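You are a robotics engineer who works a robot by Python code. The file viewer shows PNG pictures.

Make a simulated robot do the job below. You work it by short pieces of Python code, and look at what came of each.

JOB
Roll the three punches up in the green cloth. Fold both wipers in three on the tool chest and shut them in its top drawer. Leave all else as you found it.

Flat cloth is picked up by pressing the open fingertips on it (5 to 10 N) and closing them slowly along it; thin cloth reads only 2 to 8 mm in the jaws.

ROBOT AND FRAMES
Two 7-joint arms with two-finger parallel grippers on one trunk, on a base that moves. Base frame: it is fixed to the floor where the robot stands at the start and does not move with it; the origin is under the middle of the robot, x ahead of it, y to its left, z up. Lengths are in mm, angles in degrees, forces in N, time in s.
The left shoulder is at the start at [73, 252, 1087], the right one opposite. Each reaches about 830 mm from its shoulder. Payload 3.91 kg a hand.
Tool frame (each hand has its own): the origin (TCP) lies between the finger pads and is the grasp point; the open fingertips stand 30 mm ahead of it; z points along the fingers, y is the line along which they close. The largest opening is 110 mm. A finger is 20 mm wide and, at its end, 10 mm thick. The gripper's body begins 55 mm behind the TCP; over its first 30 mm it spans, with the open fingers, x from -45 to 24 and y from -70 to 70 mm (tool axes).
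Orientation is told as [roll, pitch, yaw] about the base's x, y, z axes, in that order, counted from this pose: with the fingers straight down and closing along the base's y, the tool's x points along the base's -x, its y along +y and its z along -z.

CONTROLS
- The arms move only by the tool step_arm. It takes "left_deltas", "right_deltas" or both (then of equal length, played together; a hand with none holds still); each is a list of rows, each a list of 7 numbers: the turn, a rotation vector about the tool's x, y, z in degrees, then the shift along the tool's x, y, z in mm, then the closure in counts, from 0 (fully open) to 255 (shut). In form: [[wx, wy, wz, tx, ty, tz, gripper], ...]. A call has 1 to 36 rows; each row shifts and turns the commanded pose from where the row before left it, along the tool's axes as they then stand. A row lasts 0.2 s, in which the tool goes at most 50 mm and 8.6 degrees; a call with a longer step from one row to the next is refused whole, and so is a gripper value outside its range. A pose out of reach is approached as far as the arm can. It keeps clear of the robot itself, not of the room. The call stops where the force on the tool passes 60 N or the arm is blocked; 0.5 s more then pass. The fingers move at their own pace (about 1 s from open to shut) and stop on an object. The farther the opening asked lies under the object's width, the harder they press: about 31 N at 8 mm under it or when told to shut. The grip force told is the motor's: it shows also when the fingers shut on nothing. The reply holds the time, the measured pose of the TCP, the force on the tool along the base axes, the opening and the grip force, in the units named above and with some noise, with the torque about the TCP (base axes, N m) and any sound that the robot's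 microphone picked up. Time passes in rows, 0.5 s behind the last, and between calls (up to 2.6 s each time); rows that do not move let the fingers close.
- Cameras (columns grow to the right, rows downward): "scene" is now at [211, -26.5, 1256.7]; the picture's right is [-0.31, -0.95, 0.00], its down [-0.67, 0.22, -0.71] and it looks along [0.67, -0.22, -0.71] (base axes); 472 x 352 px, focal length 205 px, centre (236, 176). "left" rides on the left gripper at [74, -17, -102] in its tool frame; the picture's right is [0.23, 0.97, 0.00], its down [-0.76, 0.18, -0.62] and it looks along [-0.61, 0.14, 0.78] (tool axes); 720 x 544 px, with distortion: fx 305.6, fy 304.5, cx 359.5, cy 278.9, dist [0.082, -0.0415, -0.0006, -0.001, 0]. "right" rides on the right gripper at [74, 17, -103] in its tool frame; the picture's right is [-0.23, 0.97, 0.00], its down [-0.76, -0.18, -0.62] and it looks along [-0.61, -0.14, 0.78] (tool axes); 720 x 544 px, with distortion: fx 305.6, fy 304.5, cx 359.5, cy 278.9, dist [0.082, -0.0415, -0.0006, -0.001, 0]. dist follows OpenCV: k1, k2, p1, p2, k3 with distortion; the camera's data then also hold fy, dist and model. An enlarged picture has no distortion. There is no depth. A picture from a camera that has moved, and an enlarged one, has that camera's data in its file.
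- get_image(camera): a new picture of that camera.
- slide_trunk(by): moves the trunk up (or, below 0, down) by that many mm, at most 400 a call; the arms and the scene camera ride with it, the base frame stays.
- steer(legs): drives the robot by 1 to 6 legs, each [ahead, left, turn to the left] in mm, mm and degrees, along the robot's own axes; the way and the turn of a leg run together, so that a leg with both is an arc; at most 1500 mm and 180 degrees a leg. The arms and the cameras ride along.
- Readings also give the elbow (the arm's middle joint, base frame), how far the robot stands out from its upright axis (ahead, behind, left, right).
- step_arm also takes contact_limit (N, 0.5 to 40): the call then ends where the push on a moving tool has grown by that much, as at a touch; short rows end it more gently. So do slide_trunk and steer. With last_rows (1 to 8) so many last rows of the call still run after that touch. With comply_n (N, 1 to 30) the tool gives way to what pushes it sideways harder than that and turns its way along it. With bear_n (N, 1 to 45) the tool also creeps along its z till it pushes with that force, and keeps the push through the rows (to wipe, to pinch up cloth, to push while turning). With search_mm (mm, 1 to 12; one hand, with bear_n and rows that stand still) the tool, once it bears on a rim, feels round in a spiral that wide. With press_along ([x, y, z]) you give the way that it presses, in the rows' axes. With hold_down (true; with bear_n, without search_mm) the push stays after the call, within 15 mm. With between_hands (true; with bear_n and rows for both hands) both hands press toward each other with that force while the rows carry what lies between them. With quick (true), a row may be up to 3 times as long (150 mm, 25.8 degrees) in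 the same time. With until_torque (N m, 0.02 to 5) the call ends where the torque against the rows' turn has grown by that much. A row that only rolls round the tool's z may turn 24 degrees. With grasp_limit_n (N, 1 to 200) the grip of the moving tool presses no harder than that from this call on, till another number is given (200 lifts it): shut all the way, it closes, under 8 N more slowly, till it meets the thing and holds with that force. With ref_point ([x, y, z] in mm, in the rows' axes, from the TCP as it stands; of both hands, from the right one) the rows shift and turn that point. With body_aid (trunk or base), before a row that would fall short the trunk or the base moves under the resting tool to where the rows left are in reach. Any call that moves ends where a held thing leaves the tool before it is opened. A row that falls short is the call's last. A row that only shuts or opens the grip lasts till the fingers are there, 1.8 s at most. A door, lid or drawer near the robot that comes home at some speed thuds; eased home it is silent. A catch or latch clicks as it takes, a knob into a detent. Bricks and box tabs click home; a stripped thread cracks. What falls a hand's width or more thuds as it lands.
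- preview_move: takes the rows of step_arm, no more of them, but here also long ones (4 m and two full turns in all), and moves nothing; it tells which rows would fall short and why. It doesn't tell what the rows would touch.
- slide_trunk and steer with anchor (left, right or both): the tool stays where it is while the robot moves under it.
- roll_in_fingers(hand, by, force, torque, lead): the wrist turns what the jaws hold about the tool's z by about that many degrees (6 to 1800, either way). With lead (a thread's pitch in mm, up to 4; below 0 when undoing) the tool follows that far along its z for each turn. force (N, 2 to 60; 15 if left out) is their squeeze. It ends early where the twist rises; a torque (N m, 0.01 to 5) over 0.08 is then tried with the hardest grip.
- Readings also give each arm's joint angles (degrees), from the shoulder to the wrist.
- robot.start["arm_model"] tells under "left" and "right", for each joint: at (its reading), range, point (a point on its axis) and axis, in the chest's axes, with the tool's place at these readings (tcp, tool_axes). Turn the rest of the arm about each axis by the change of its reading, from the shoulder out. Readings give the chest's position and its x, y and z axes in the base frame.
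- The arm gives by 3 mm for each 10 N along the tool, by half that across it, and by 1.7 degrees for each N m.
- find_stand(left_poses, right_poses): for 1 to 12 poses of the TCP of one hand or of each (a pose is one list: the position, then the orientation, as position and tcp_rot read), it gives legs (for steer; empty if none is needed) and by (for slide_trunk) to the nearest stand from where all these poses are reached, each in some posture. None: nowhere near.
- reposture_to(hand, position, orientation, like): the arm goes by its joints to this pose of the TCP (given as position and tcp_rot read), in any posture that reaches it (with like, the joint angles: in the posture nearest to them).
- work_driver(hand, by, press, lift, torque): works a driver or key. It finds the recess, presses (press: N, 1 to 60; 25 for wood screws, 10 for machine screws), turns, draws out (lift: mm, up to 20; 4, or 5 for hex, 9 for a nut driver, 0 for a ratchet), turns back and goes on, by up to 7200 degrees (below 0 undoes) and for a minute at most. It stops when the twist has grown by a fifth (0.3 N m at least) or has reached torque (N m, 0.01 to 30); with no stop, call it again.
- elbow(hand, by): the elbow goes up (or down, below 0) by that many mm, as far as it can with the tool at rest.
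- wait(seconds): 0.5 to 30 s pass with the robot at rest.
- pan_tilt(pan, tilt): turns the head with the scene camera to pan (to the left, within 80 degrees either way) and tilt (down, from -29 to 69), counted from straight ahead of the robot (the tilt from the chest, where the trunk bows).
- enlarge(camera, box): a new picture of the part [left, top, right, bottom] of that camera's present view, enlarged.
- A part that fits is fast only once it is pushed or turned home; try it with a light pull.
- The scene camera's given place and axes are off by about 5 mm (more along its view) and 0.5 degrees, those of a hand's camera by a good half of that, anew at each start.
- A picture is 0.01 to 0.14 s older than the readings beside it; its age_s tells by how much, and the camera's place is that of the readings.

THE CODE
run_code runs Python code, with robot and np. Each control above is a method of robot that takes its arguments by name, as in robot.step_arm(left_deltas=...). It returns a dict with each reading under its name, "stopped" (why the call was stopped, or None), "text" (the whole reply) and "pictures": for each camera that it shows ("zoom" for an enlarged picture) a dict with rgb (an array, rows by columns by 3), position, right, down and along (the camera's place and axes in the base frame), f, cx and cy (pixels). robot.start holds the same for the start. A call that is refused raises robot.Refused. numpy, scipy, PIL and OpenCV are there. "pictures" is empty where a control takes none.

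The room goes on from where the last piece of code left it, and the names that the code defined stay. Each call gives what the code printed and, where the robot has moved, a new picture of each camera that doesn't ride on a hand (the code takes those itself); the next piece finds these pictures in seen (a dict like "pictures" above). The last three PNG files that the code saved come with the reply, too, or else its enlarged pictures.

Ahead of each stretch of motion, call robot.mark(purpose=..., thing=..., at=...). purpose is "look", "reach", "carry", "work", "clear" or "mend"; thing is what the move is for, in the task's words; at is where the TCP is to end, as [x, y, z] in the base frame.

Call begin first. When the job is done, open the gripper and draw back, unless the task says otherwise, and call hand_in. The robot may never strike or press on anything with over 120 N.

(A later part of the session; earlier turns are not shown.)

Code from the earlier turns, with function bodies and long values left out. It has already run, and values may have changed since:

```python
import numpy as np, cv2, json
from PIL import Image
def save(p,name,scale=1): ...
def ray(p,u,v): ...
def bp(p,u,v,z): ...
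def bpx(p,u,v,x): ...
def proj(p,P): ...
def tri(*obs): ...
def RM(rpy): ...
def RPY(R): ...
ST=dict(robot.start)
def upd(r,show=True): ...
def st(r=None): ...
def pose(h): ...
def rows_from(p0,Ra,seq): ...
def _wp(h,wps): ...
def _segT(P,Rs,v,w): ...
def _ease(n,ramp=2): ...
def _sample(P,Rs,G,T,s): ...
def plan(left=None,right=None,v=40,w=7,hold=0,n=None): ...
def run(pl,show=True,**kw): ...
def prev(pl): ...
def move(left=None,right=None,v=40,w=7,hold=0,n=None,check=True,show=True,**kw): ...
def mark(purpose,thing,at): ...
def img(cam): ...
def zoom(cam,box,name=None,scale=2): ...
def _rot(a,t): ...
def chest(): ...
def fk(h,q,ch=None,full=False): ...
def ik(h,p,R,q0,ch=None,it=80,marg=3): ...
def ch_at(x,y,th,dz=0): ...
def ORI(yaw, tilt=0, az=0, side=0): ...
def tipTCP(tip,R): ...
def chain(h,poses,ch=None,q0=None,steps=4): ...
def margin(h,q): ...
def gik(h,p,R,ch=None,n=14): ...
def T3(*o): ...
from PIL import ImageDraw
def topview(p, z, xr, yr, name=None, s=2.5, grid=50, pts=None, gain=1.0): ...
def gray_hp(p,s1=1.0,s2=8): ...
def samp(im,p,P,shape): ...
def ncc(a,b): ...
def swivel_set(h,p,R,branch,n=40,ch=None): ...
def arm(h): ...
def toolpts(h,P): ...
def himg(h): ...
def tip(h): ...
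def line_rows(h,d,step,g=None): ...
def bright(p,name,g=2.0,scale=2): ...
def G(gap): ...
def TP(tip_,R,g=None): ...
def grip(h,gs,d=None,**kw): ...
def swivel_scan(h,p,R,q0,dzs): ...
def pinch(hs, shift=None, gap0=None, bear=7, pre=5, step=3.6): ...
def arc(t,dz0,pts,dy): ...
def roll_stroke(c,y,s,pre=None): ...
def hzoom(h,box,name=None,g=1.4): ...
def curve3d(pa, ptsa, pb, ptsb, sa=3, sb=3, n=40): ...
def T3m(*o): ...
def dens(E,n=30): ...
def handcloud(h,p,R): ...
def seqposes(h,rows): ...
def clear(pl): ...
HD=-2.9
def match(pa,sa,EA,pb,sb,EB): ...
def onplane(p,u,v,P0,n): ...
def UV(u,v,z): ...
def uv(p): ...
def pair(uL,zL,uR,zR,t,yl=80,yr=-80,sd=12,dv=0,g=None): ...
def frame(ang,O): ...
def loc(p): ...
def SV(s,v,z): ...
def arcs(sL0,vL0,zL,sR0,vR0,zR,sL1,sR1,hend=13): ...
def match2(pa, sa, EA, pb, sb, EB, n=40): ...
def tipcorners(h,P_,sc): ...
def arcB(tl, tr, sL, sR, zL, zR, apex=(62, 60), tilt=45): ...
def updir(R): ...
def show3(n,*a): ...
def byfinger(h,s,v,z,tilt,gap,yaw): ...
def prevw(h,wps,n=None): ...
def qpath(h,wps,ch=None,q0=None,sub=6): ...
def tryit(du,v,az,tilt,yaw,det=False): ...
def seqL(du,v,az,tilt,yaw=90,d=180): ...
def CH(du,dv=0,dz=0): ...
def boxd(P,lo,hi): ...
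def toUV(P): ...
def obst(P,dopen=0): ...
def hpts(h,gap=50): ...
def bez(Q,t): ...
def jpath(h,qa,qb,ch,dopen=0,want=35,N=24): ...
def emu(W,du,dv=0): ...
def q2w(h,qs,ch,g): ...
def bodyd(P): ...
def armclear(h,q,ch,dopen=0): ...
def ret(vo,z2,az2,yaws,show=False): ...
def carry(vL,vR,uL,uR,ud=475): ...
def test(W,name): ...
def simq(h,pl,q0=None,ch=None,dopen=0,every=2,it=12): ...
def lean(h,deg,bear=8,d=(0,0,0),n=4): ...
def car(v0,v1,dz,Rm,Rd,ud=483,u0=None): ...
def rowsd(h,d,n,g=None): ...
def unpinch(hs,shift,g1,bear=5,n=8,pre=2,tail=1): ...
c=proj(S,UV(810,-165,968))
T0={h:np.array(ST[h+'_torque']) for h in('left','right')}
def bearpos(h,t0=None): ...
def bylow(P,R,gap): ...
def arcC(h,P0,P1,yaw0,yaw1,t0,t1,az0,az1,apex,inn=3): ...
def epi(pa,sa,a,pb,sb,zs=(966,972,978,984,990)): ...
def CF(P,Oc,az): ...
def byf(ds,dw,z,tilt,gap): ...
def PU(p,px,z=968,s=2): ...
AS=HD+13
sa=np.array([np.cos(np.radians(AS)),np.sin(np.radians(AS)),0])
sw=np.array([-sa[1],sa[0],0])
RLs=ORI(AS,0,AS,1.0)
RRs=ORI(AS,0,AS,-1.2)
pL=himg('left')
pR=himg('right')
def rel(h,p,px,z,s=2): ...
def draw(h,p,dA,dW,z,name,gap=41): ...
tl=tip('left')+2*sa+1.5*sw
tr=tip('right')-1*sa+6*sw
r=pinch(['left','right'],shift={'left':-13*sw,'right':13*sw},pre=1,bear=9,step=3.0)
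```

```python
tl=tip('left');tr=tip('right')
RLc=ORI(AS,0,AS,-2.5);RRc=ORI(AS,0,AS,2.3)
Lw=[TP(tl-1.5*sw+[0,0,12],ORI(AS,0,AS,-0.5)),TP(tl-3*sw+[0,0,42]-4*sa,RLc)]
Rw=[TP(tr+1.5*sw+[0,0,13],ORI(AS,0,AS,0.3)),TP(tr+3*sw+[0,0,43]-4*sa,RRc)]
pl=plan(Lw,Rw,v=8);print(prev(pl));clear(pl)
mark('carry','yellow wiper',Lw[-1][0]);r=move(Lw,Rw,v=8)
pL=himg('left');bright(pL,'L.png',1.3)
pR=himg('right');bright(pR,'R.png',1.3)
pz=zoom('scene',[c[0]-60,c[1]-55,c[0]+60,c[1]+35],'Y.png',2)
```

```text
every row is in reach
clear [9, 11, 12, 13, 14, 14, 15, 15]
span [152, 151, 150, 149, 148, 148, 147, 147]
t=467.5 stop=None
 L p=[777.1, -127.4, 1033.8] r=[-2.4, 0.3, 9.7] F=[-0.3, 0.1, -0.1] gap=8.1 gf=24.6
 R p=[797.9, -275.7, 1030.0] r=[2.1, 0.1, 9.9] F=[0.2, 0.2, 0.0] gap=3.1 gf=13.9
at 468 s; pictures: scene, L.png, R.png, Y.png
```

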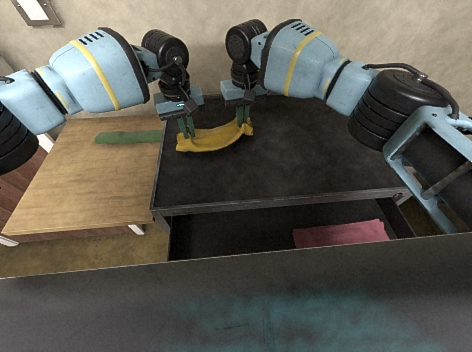

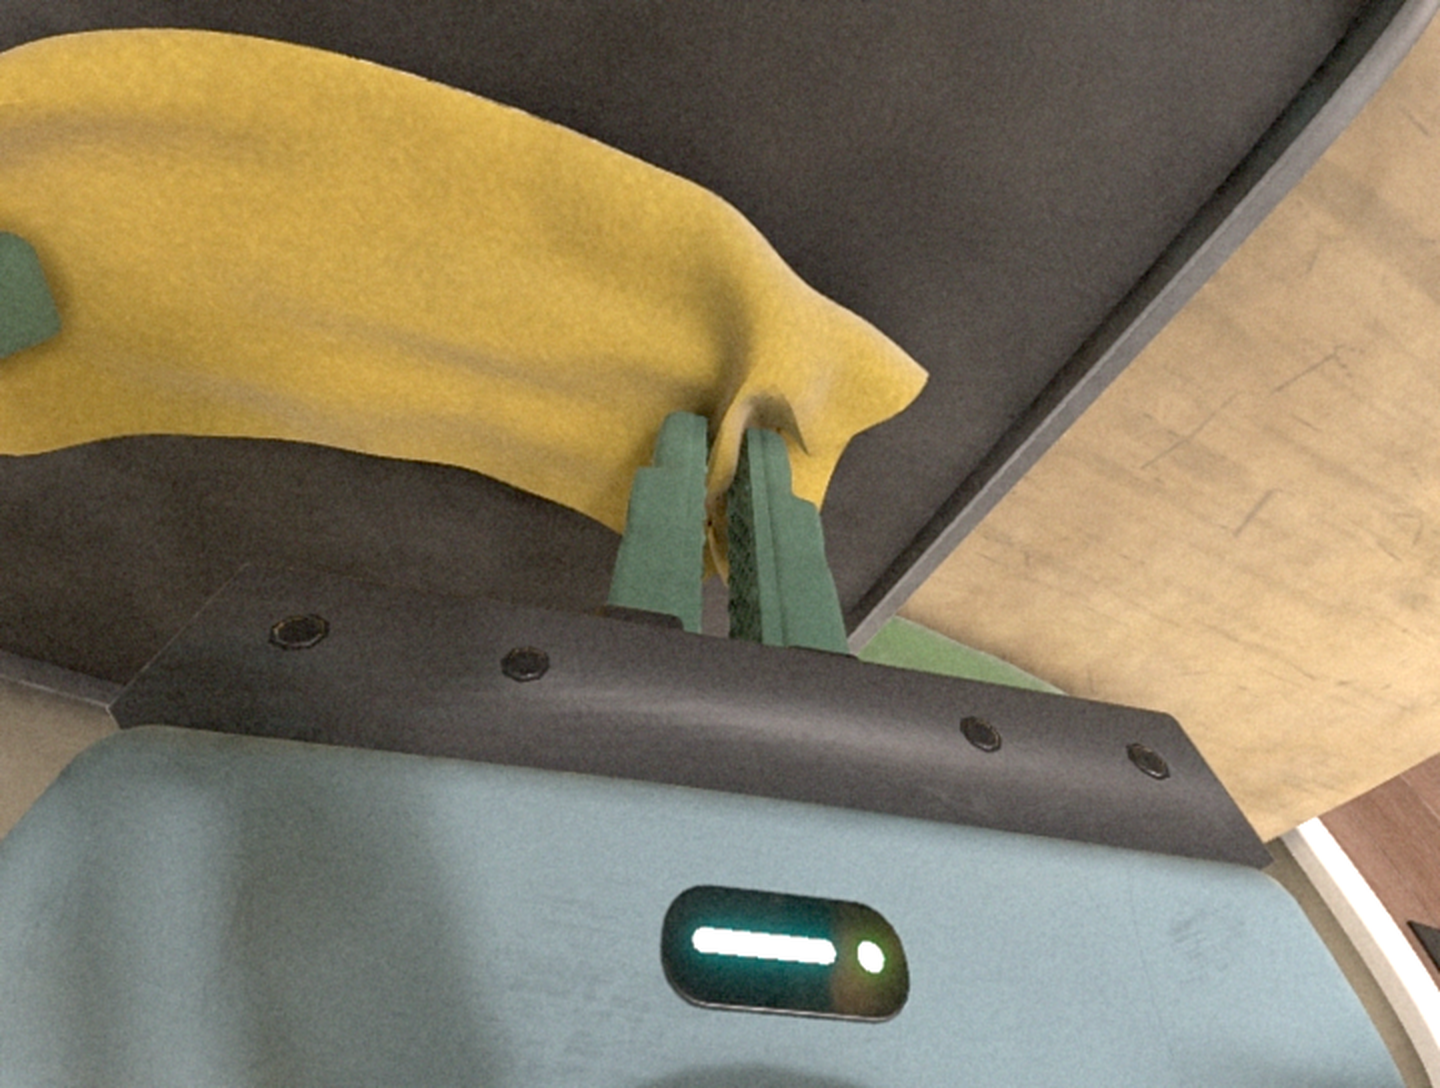

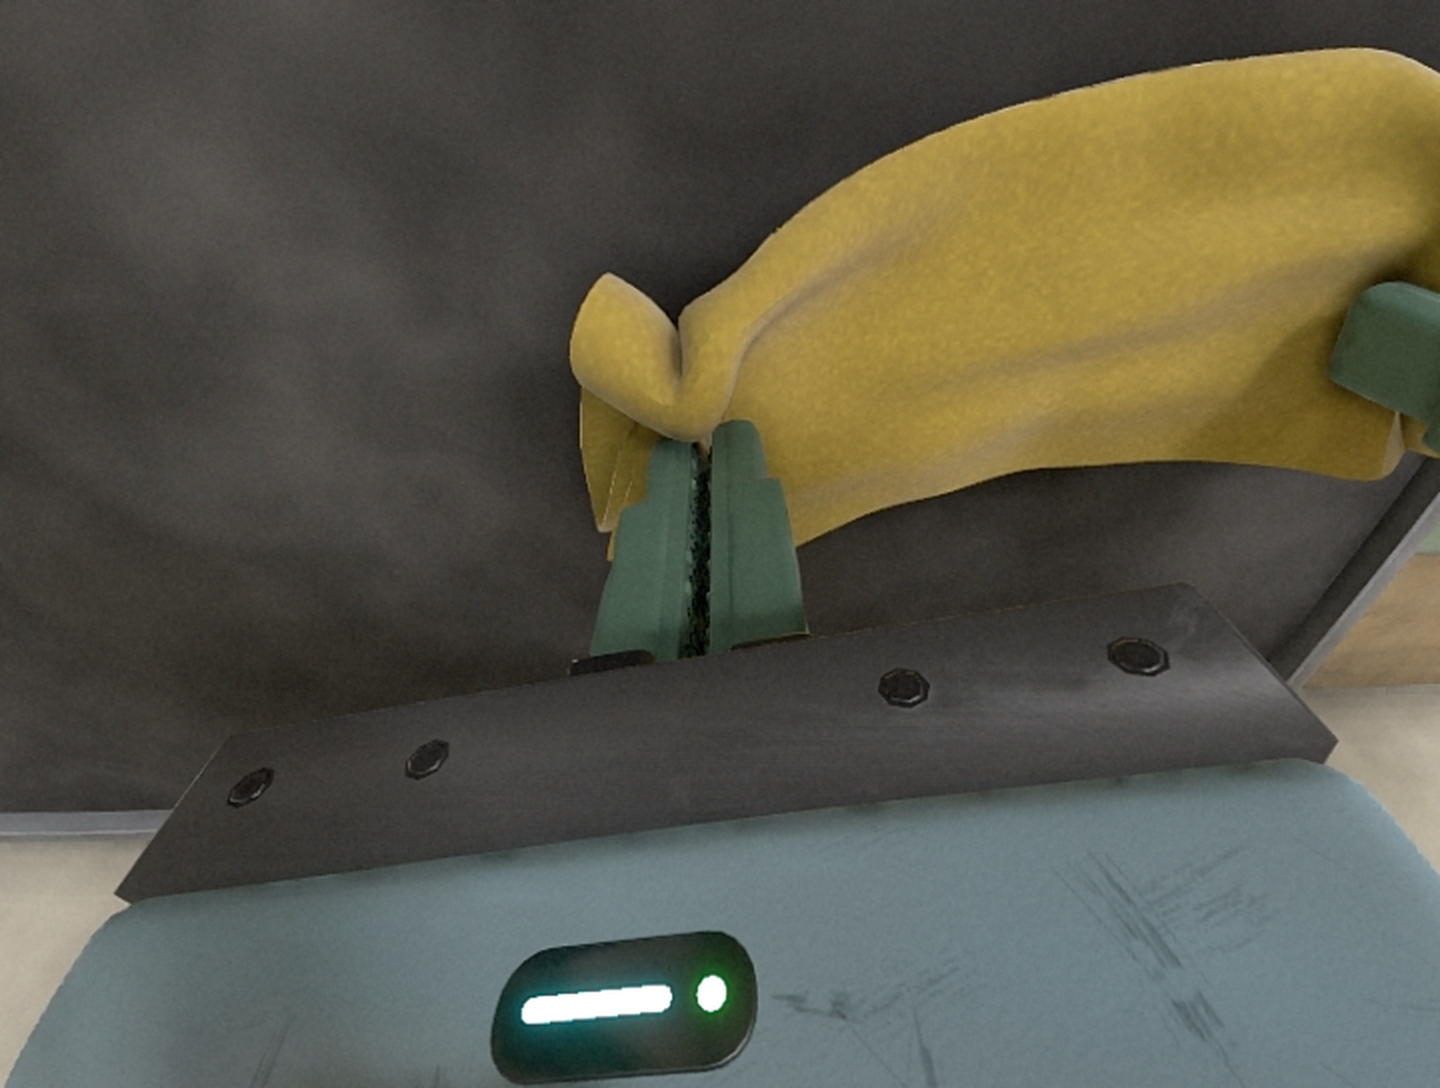

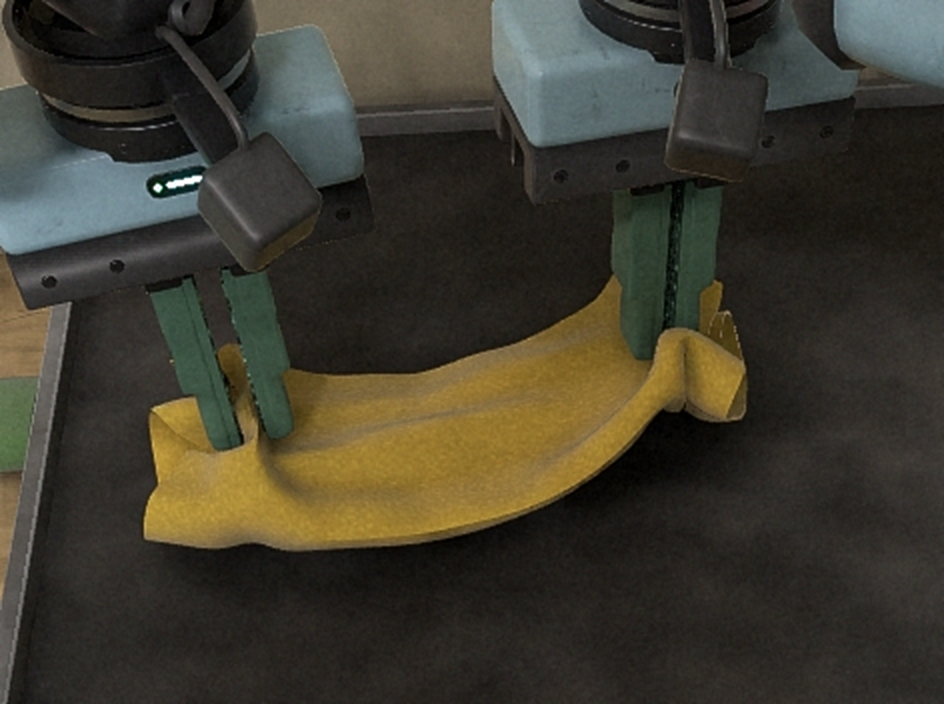

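```python
b=hzoom('right',[260,120,440,300],'R.png',1.4)
pz2=zoom('scene',[c[0]+10,c[1]-28,c[0]+46,c[1]+5],'Y.png',2)
a=hzoom('left',[0,0,240,270],'L.png',1.3)
```

```text
at 468 s; pictures: R.png, Y.png, L.png
```

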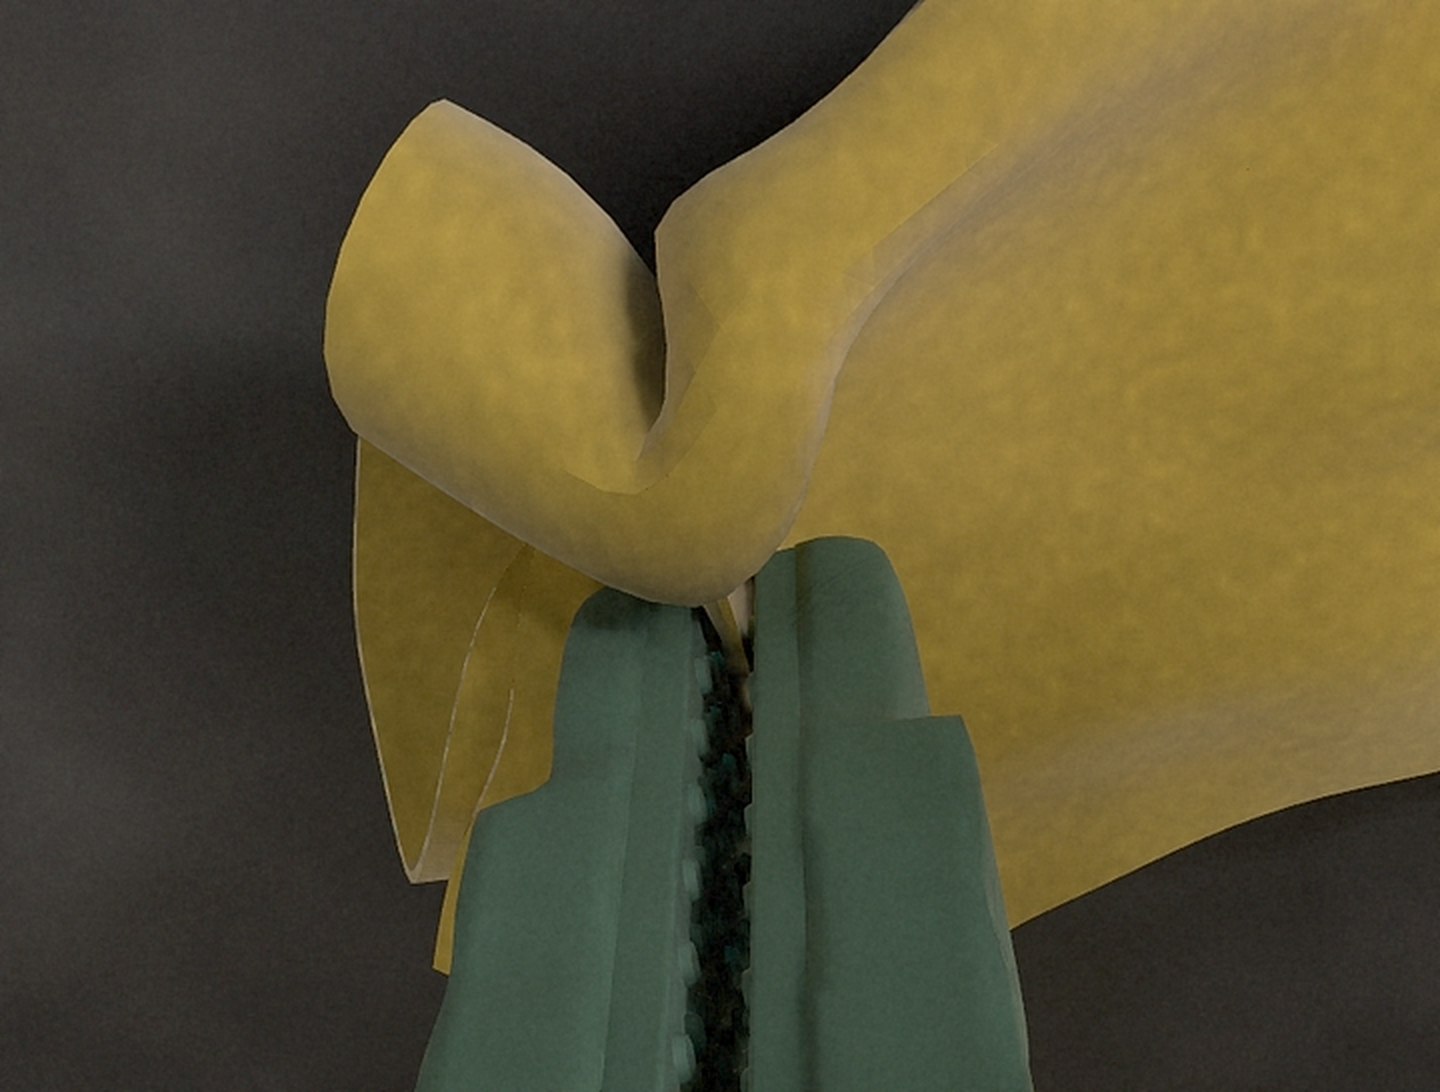

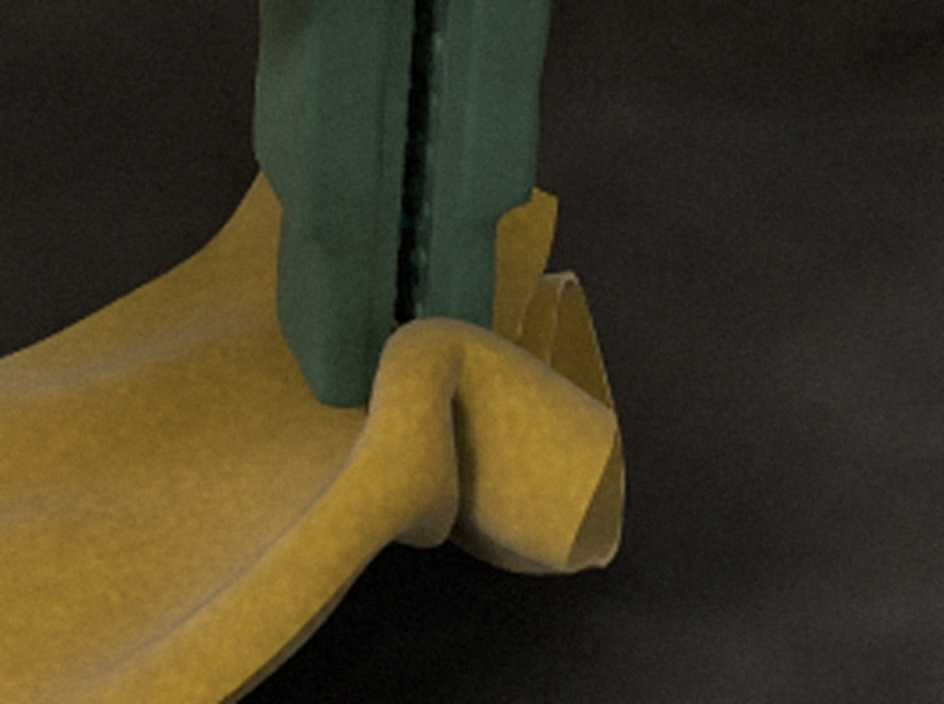

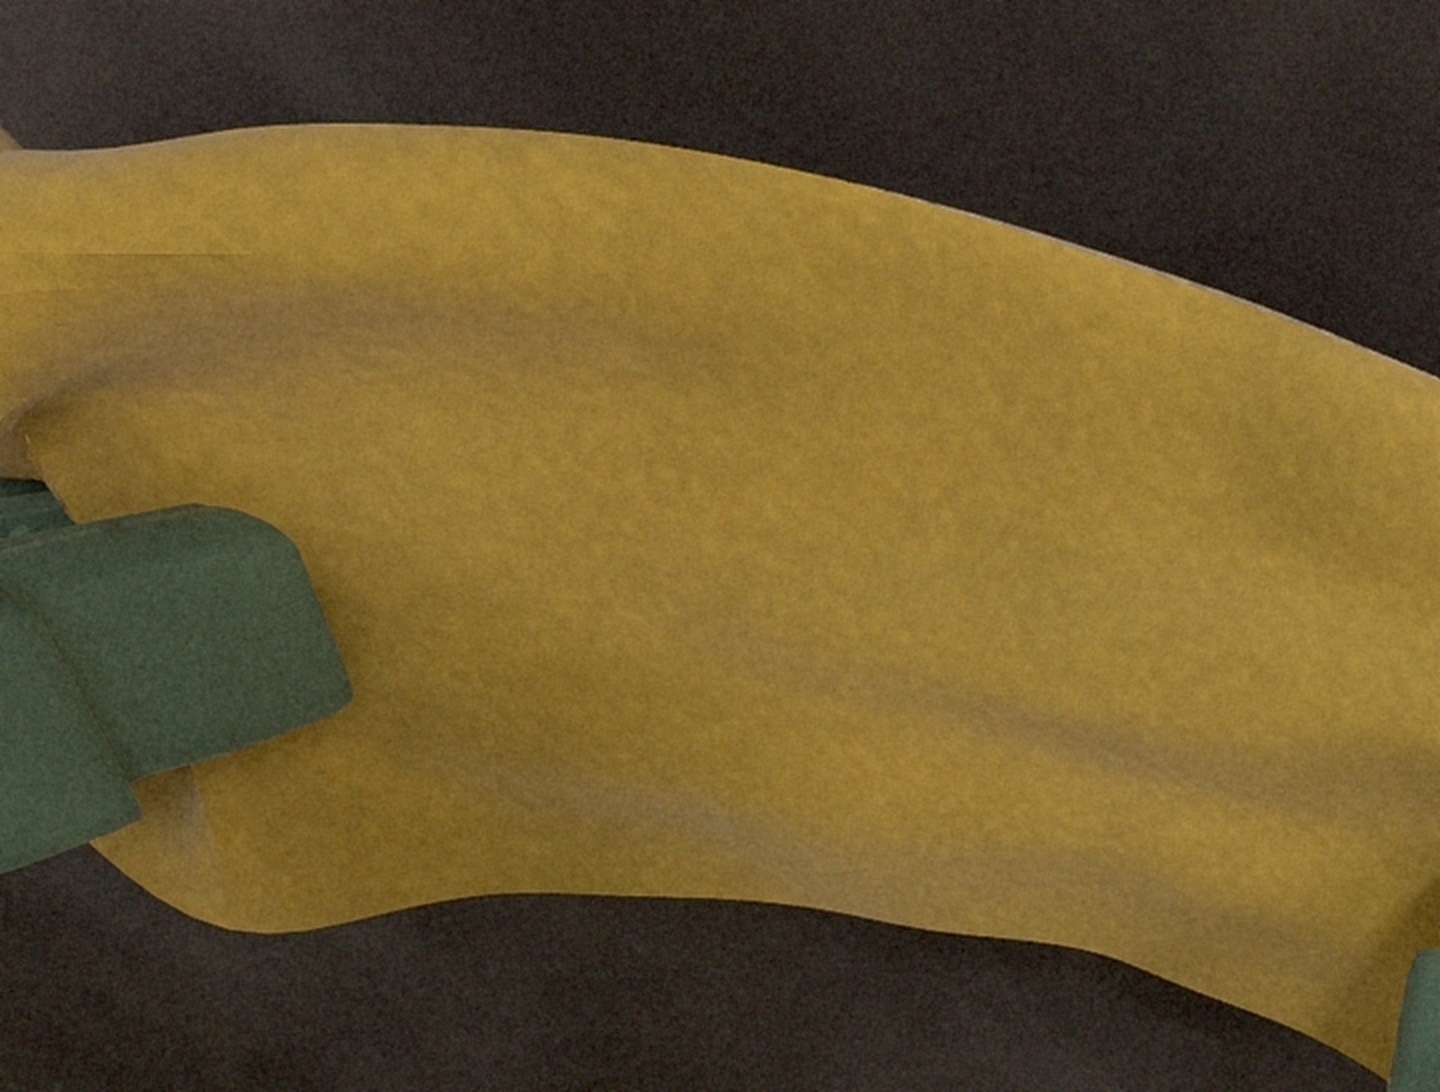

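```python
def tri(A,pa,B,pb,s=2):
    o1,d1=ray(A,pa[0]/s,pa[1]/s);o2,d2=ray(B,pb[0]/s,pb[1]/s)
    d1=d1/np.linalg.norm(d1);d2=d2/np.linalg.norm(d2)
    o2=o2+(UV(-4,5,-4)-UV(0,0,0))
    t=np.linalg.lstsq(np.stack([d1,-d2],1),o2-o1,rcond=None)[0]
    P1=o1+t[0]*d1;P2=o2+t[1]*d2
    return uv((P1+P2)/2).round(0),round(float(np.linalg.norm(P1-P2)),1)
print('far fold',tri(b,(414,882),pz2,(570,272)))
print('flap corner',tri(b,(434,968),pz2,(557,197)))
print('near corner',tri(b,(442,100),pz2,(567,568)))
print('top kink',tri(b,(357,432),pz2,(612,412)))
print(uv(tip('right')))
```

```text
far fold (array([ 838., -265.,  989.]), 1.7)
flap corner (array([ 838., -262., 1003.]), 1.2)
near corner (array([ 769., -255.,  996.]), 1.5)
top kink (array([ 788., -262., 1006.]), 0.3)
[ 810.5 -233.9 1000. ]
at 468 s; pictures: none, as the robot has not moved
```

```python
def pair(u,v,z,yaw,span=147,ln=1.0,dzr=-4):
    a=np.radians(yaw-2.0);w=np.array([-np.sin(a),np.cos(a),0])
    C=UV(u,v,z)
    return TP(C+w*span/2,ORI(yaw,0,yaw,1.0-3.5*ln)),TP(C-w*span/2+[0,0,dzr],ORI(yaw,0,yaw,-1.2+3.5*ln))
print(uv((tip('left')+tip('right'))/2))
W=[pair(745,-166,1026,AS-2),pair(680,-174,1034,AS-6),pair(600,-182,1036,AS-10),pair(530,-186,1032,HD),pair(498,-187,1008,HD),pair(485,-187,960,HD),pair(483,-187,910,HD),pair(483,-187,882,HD,150,0.5)]
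Lw=[w[0] for w in W];Rw=[w[1] for w in W]
pl=plan(Lw,Rw,v=16,w=5);print(len(pl['left_deltas']),prev(pl));clear(pl)
simq('left',pl,dopen=181,every=3);simq('right',pl,dopen=181,every=3)
```

```text
[ 796.6 -161.5 1001.9]
31 every row is in reach
clear [15, 15, 15, 15, 15, 15, 15, 15, 15, 15, 15, 15, 15, 15, 15, 15, 15, 15, 15, 15, 15, 15, 15, 15, 15, 15, 15, 15, 14, 13, 13]
span [147, 147, 147, 147, 147, 147, 147, 147, 147, 147, 147, 147, 147, 147, 147, 147, 147, 147, 147, 147, 147, 147, 147, 147, 147, 147, 147, 147, 148, 149, 150]
   2 [104, 19, -93, 76, -87, 86, -111] 0 elb [ 565.  161. 1248.] wr [ 755.  -82. 1238.] 198
   5 [107, 22, -95, 88, -85, 84, -105] 0 elb [ 559.  180. 1265.] wr [ 715.  -86. 1249.] 209
   8 [109, 24, -97, 97, -84, 83, -100] 0 elb [ 554.  192. 1275.] wr [ 675.  -91. 1254.] 214
   11 [110, 26, -97, 106, -84, 82, -95] 0 elb [ 550.  200. 1282.] wr [ 635.  -96. 1255.] 215
   14 [111, 27, -98, 114, -84, 81, -90] 0 elb [ 548.  204. 1288.] wr [ 593.  -99. 1256.] 216
   17 [112, 27, -98, 122, -84, 80, -84] 0 elb [ 548.  204. 1291.] wr [ 551. -102. 1254.] 214
   20 [111, 26, -99, 130, -87, 78, -77] 0 elb [ 551.  198. 1286.] wr [ 509. -104. 1239.] 205
   23 [106, 24, -103, 132, -96, 77, -72] 0 elb [ 556.  191. 1258.] wr [ 490. -104. 1197.] 170
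   26 [100, 24, -107, 131, -104, 76, -71] 0 elb [ 557.  188. 1220.] wr [ 486. -104. 1149.] 128
   29 [94, 22, -109, 127, -111, 76, -71] 0 elb [ 554.  183. 1185.] wr [ 486. -108. 1107.] 91
   2 [99, 12, -85, 64, 87, -91, 39] 0 elb [ 568. -465. 1224.] wr [ 784. -244. 1234.] 182
   5 [102, 19, -89, 80, 91, -89, 51] 0 elb [ 561. -502. 1239.] wr [ 738. -250. 1245.] 199
   8 [104, 24, -91, 93, 93, -87, 62] 0 elb [ 552. -531. 1252.] wr [ 691. -256. 1250.] 210
   11 [106, 28, -93, 105, 94, -86, 72] 0 elb [ 543. -552. 1262.] wr [ 644. -261. 1251.] 211
   14 [108, 31, -95, 116, 94, -84, 82] 0 elb [ 536. -567. 1269.] wr [ 596. -265. 1252.] 212
   17 [109, 32, -95, 126, 94, -83, 92] 0 elb [ 532. -575. 1274.] wr [ 548. -267. 1250.] 211
   20 [108, 32, -97, 134, 90, -81, 101] 0 elb [ 532. -575. 1269.] wr [ 504. -269. 1235.] 203
   23 [103, 31, -101, 136, 82, -80, 105] 0 elb [ 536. -570. 1239.] wr [ 485. -269. 1193.] 168
   26 [95, 31, -104, 135, 72, -80, 105] 0 elb [ 533. -569. 1198.] wr [ 481. -269. 1145.] 127
   29 [88, 30, -105, 131, 65, -81, 104] 0 elb [ 527. -565. 1159.] wr [ 480. -265. 1103.] 91
at 468 s; pictures: scene
```

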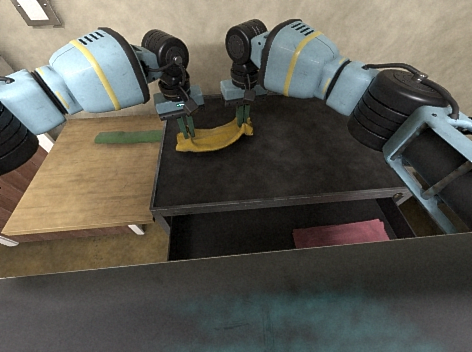

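```python
W1=[pair(745,-166,1026,AS-2),pair(690,-173,1034,AS-5.5),pair(635,-179,1036,AS-8.5)]
mark('carry','yellow wiper',(Lw[-1][0]))
r=move([w[0] for w in W1],[w[1] for w in W1],v=15,w=5)
pL=himg('left');bright(pL,'L.png',1.3)
b=hzoom('right',[260,120,440,300],'R.png',1.4)
ps=img('scene');cc=proj(ps,np.array([(tip('left')+tip('right'))/2]))[0]
pz=zoom('scene',[cc[0]-72,cc[1]-54,cc[0]+72,cc[1]+54],'Y.png',2)
arm('left');arm('right')
```

```text
t=471.5 stop=None
 L p=[626.3, -136.7, 1066.3] r=[-2.7, -0.2, 2.1] F=[-0.4, 0.2, -0.3] gap=8.1 gf=24.5
 R p=[623.7, -286.1, 1061.6] r=[2.6, 0.2, 1.8] F=[0.2, 0.0, 0.1] gap=3.1 gf=12.9
Traceback (most recent call last):
  File "code252", line 7, in <module>
    pz=zoom('scene',[cc[0]-72,cc[1]-54,cc[0]+72,cc[1]+54],'Y.png',2)
                     ~~^^^
IndexError: invalid index to scalar variable.
at 472 s; pictures: scene, L.png, R.png
```

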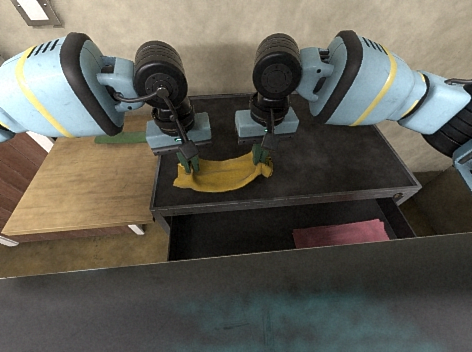

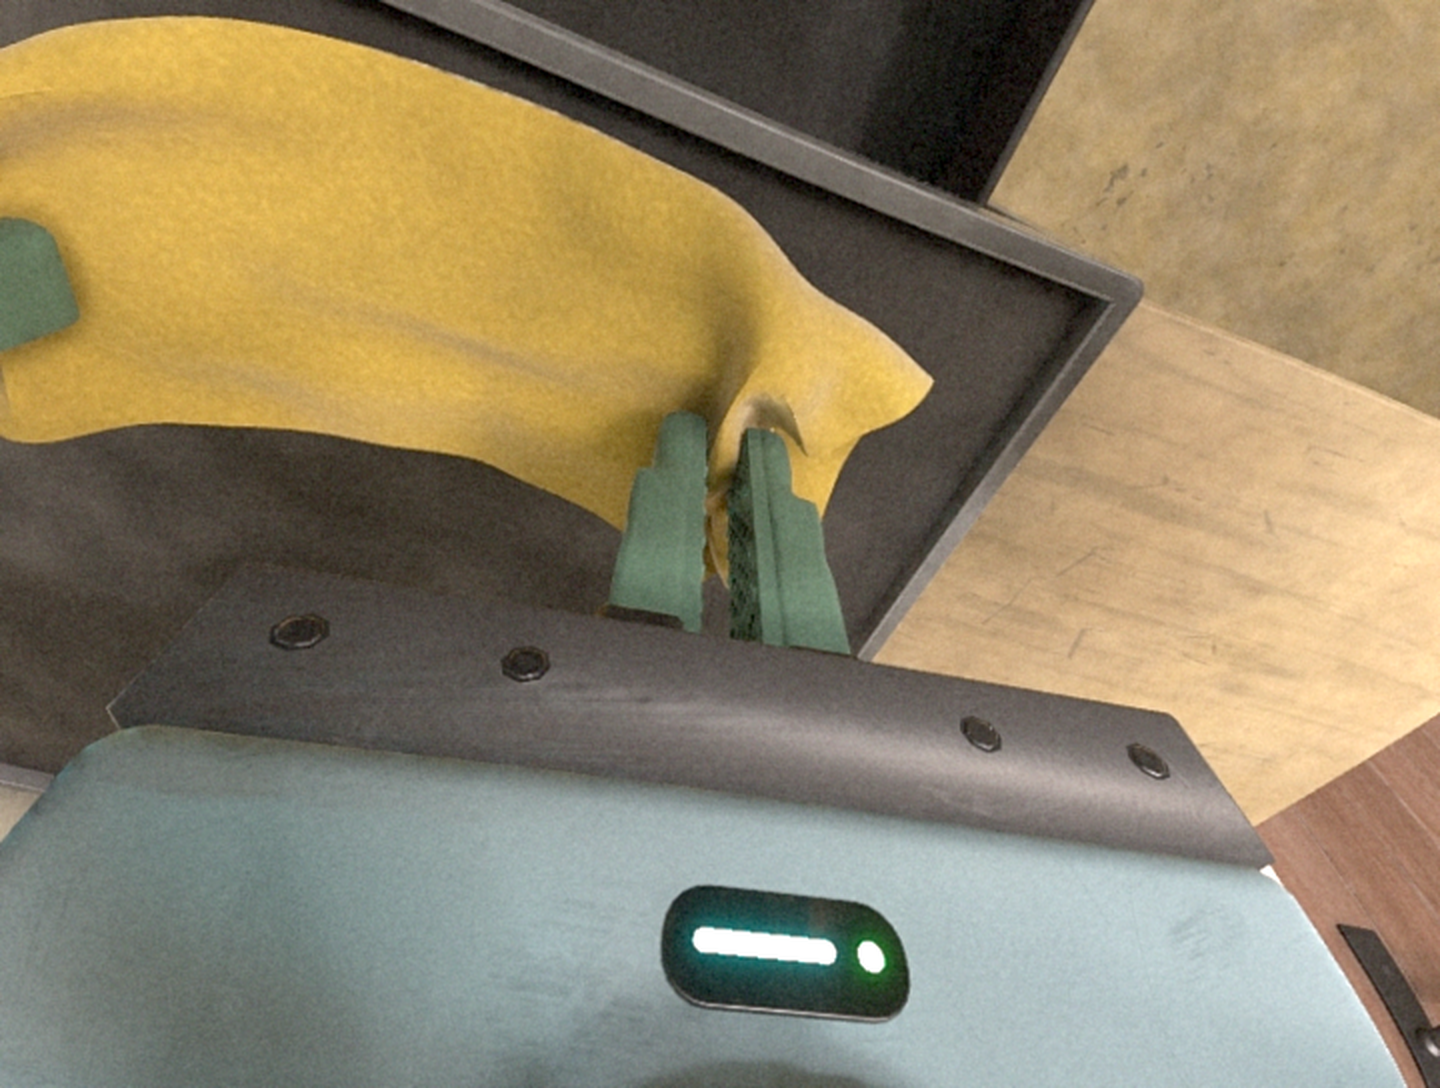

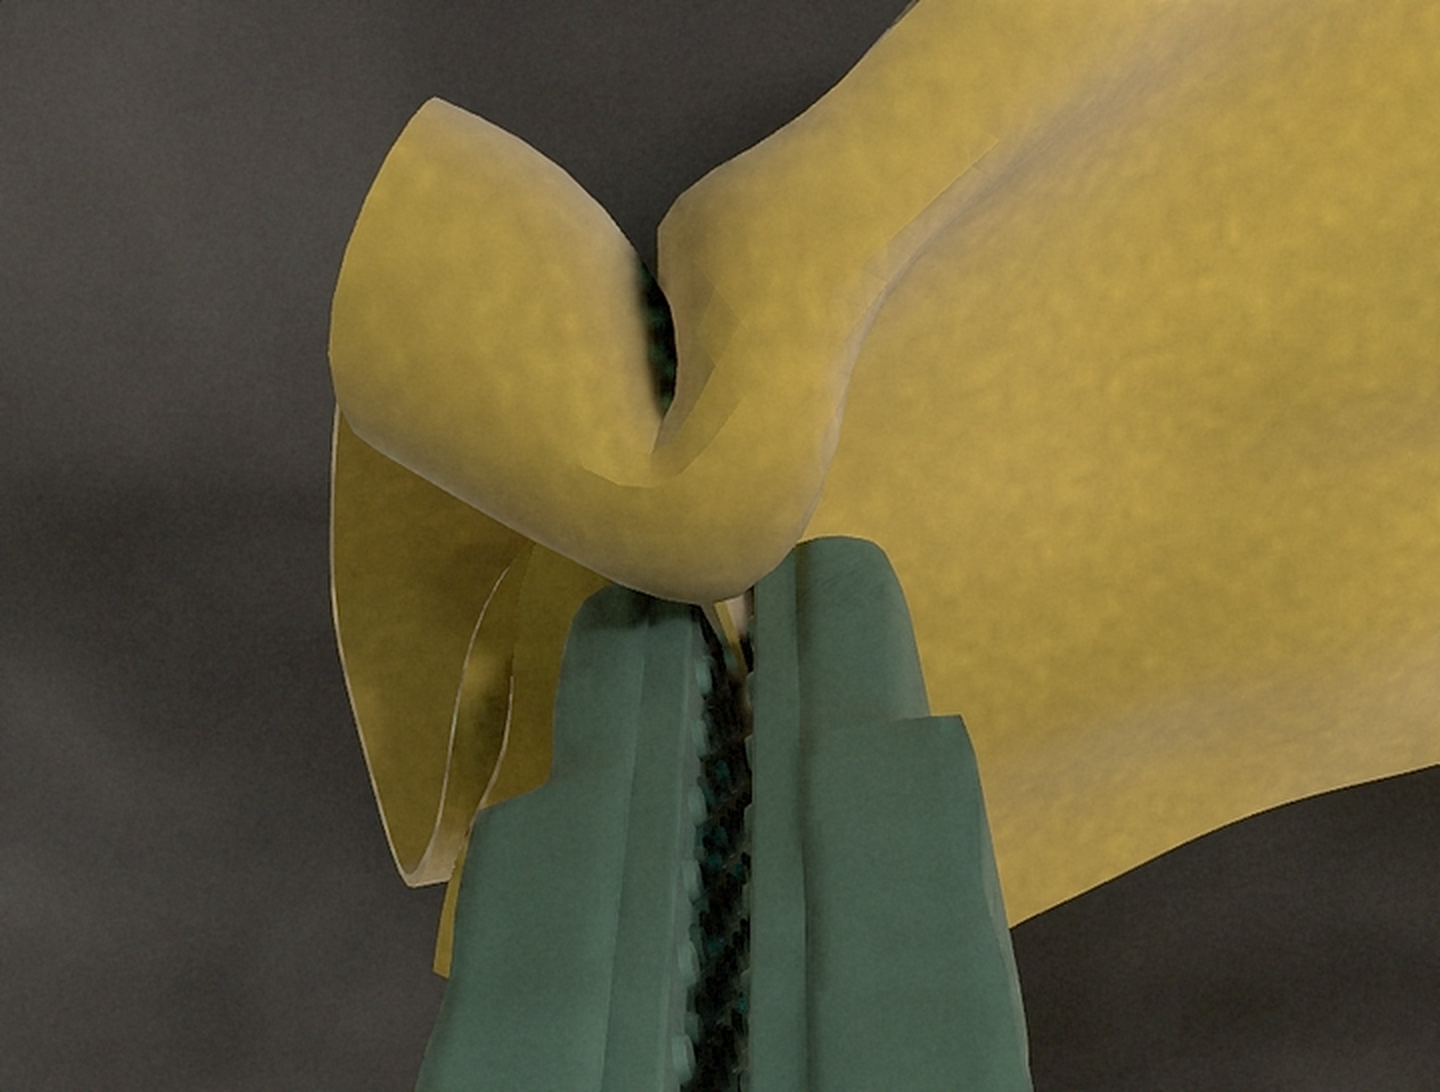

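```python
W2=[pair(585,-183,1036,AS-11),pair(530,-186,1032,HD),pair(498,-187,1008,HD),pair(485,-187,960,HD),pair(483,-187,915,HD),pair(483,-187,888,HD,150,0.5)]
mark('carry','yellow wiper',W2[-1][0][0])
r=move([w[0] for w in W2],[w[1] for w in W2],v=15,w=5)
pL=himg('left');bright(pL,'L.png',1.5)
pR=himg('right');bright(pR,'R.png',1.5)
arm('left');arm('right');print(uv(tip('left')),uv(tip('right')))
```

```text
t=476.3 stop=None
 L p=[479.1, -135.0, 917.3] r=[-0.7, 0.0, -3.3] F=[-0.3, 0.1, -0.2] gap=8.3 gf=24.7
 R p=[467.5, -286.6, 914.4] r=[0.5, 0.0, -2.8] F=[0.1, 0.0, 0.2] gap=3.1 gf=13.3
left [86.9, 24.3, -102.9, 127.2, -112.8, 82.9, -74.3] elbow [552.1, 164.0, 1153.0] wrist [ 479.3  -132.2  1107.48] chest [209.8, -179.3, 1246.0]
right [78.0, 31.6, -95.4, 130.9, 62.7, -89.6, 99.8] elbow [478.0, -596.0, 1118.0] wrist [ 467.3  -287.92 1104.3 ] chest [209.8, -179.3, 1246.0]
[ 485.3 -111.   887.3] [ 481.4 -262.3  884.4]
at 476 s; pictures: scene, L.png, R.png
```

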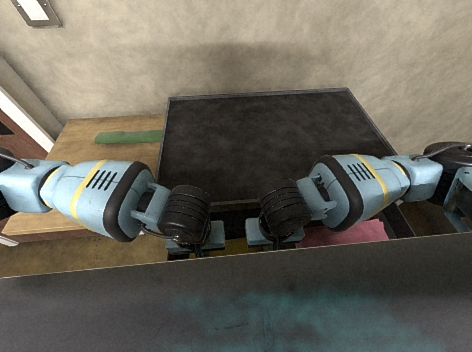

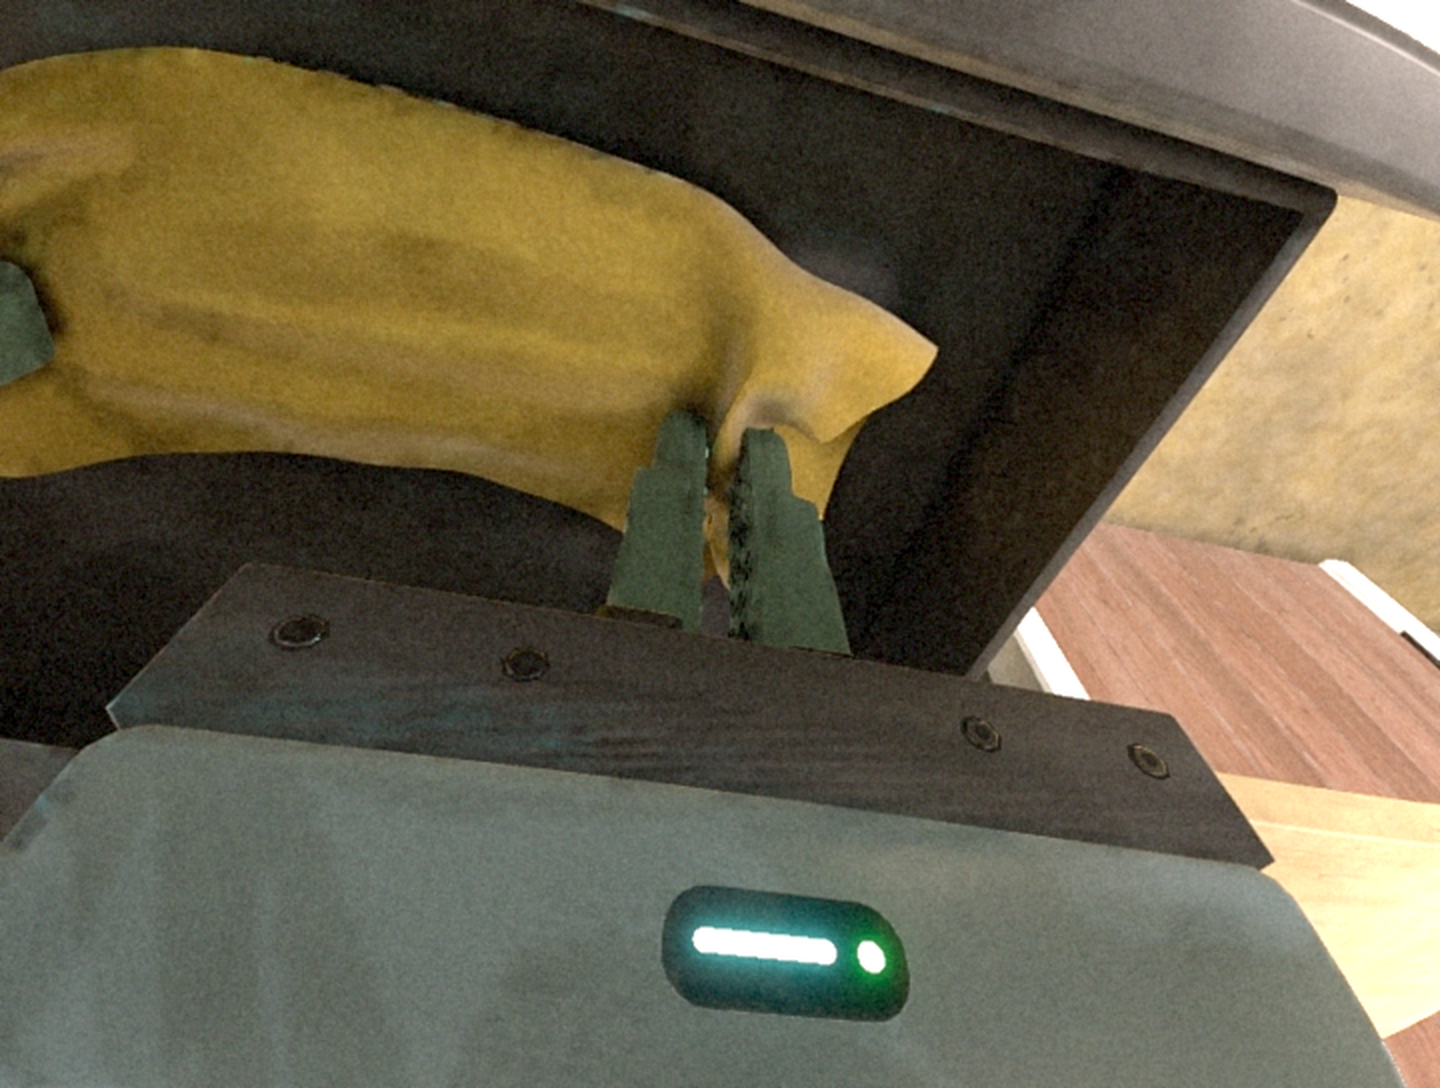

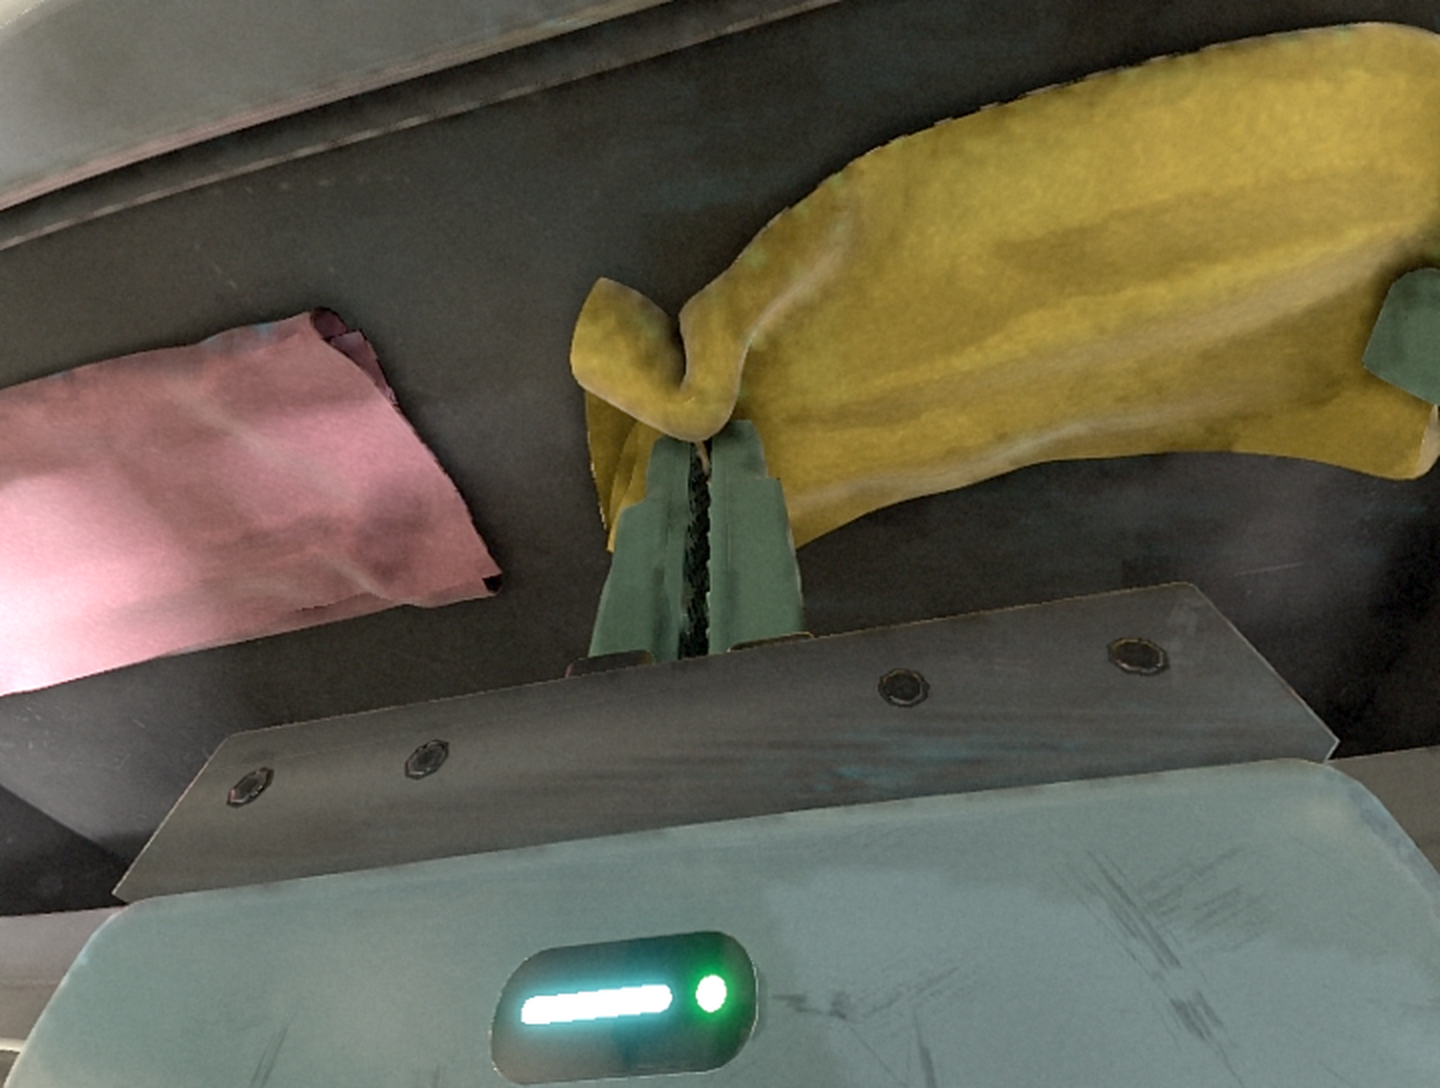

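```python
for h in('left','right'): T0[h]=np.array(ST[h+'_torque'],float)
a,b=pair(483,-187,864,HD,155,0,dzr=-3)
mark('carry','yellow wiper',a[0])
r=move([a],[b],v=7,w=3)
r=robot.step_arm(left_deltas=rowsd('left',[0,0,0],4),right_deltas=rowsd('right',[0,0,0],4),bear_n=5);upd(r)
print(uv(tip('left')),uv(tip('right')))
a=hzoom('left',[270,130,490,300],'L.png',1.5);b=hzoom('right',[230,130,450,300],'R.png',1.5)
```

```text
t=478.0 stop=None
 L p=[479.3, -134.8, 894.3] r=[0.9, -0.1, -2.9] F=[-0.2, -0.7, -0.1] gap=8.3 gf=25.0
 R p=[466.0, -287.6, 890.8] r=[-1.2, -0.3, -3.3] F=[0.1, 1.3, 0.1] gap=3.1 gf=13.0
t=479.2 stop=None
 L p=[479.2, -134.4, 889.3] r=[0.9, -0.1, -2.9] F=[-0.2, -1.2, 4.1] gap=8.3 gf=24.5
 R p=[465.7, -287.3, 885.1] r=[-1.2, -0.2, -3.3] F=[0.4, 0.6, 2.8] gap=3.1 gf=13.5
[ 485.4 -109.5  859.3] [ 479.7 -264.   855.1]
at 479 s; pictures: scene, L.png, R.png
```

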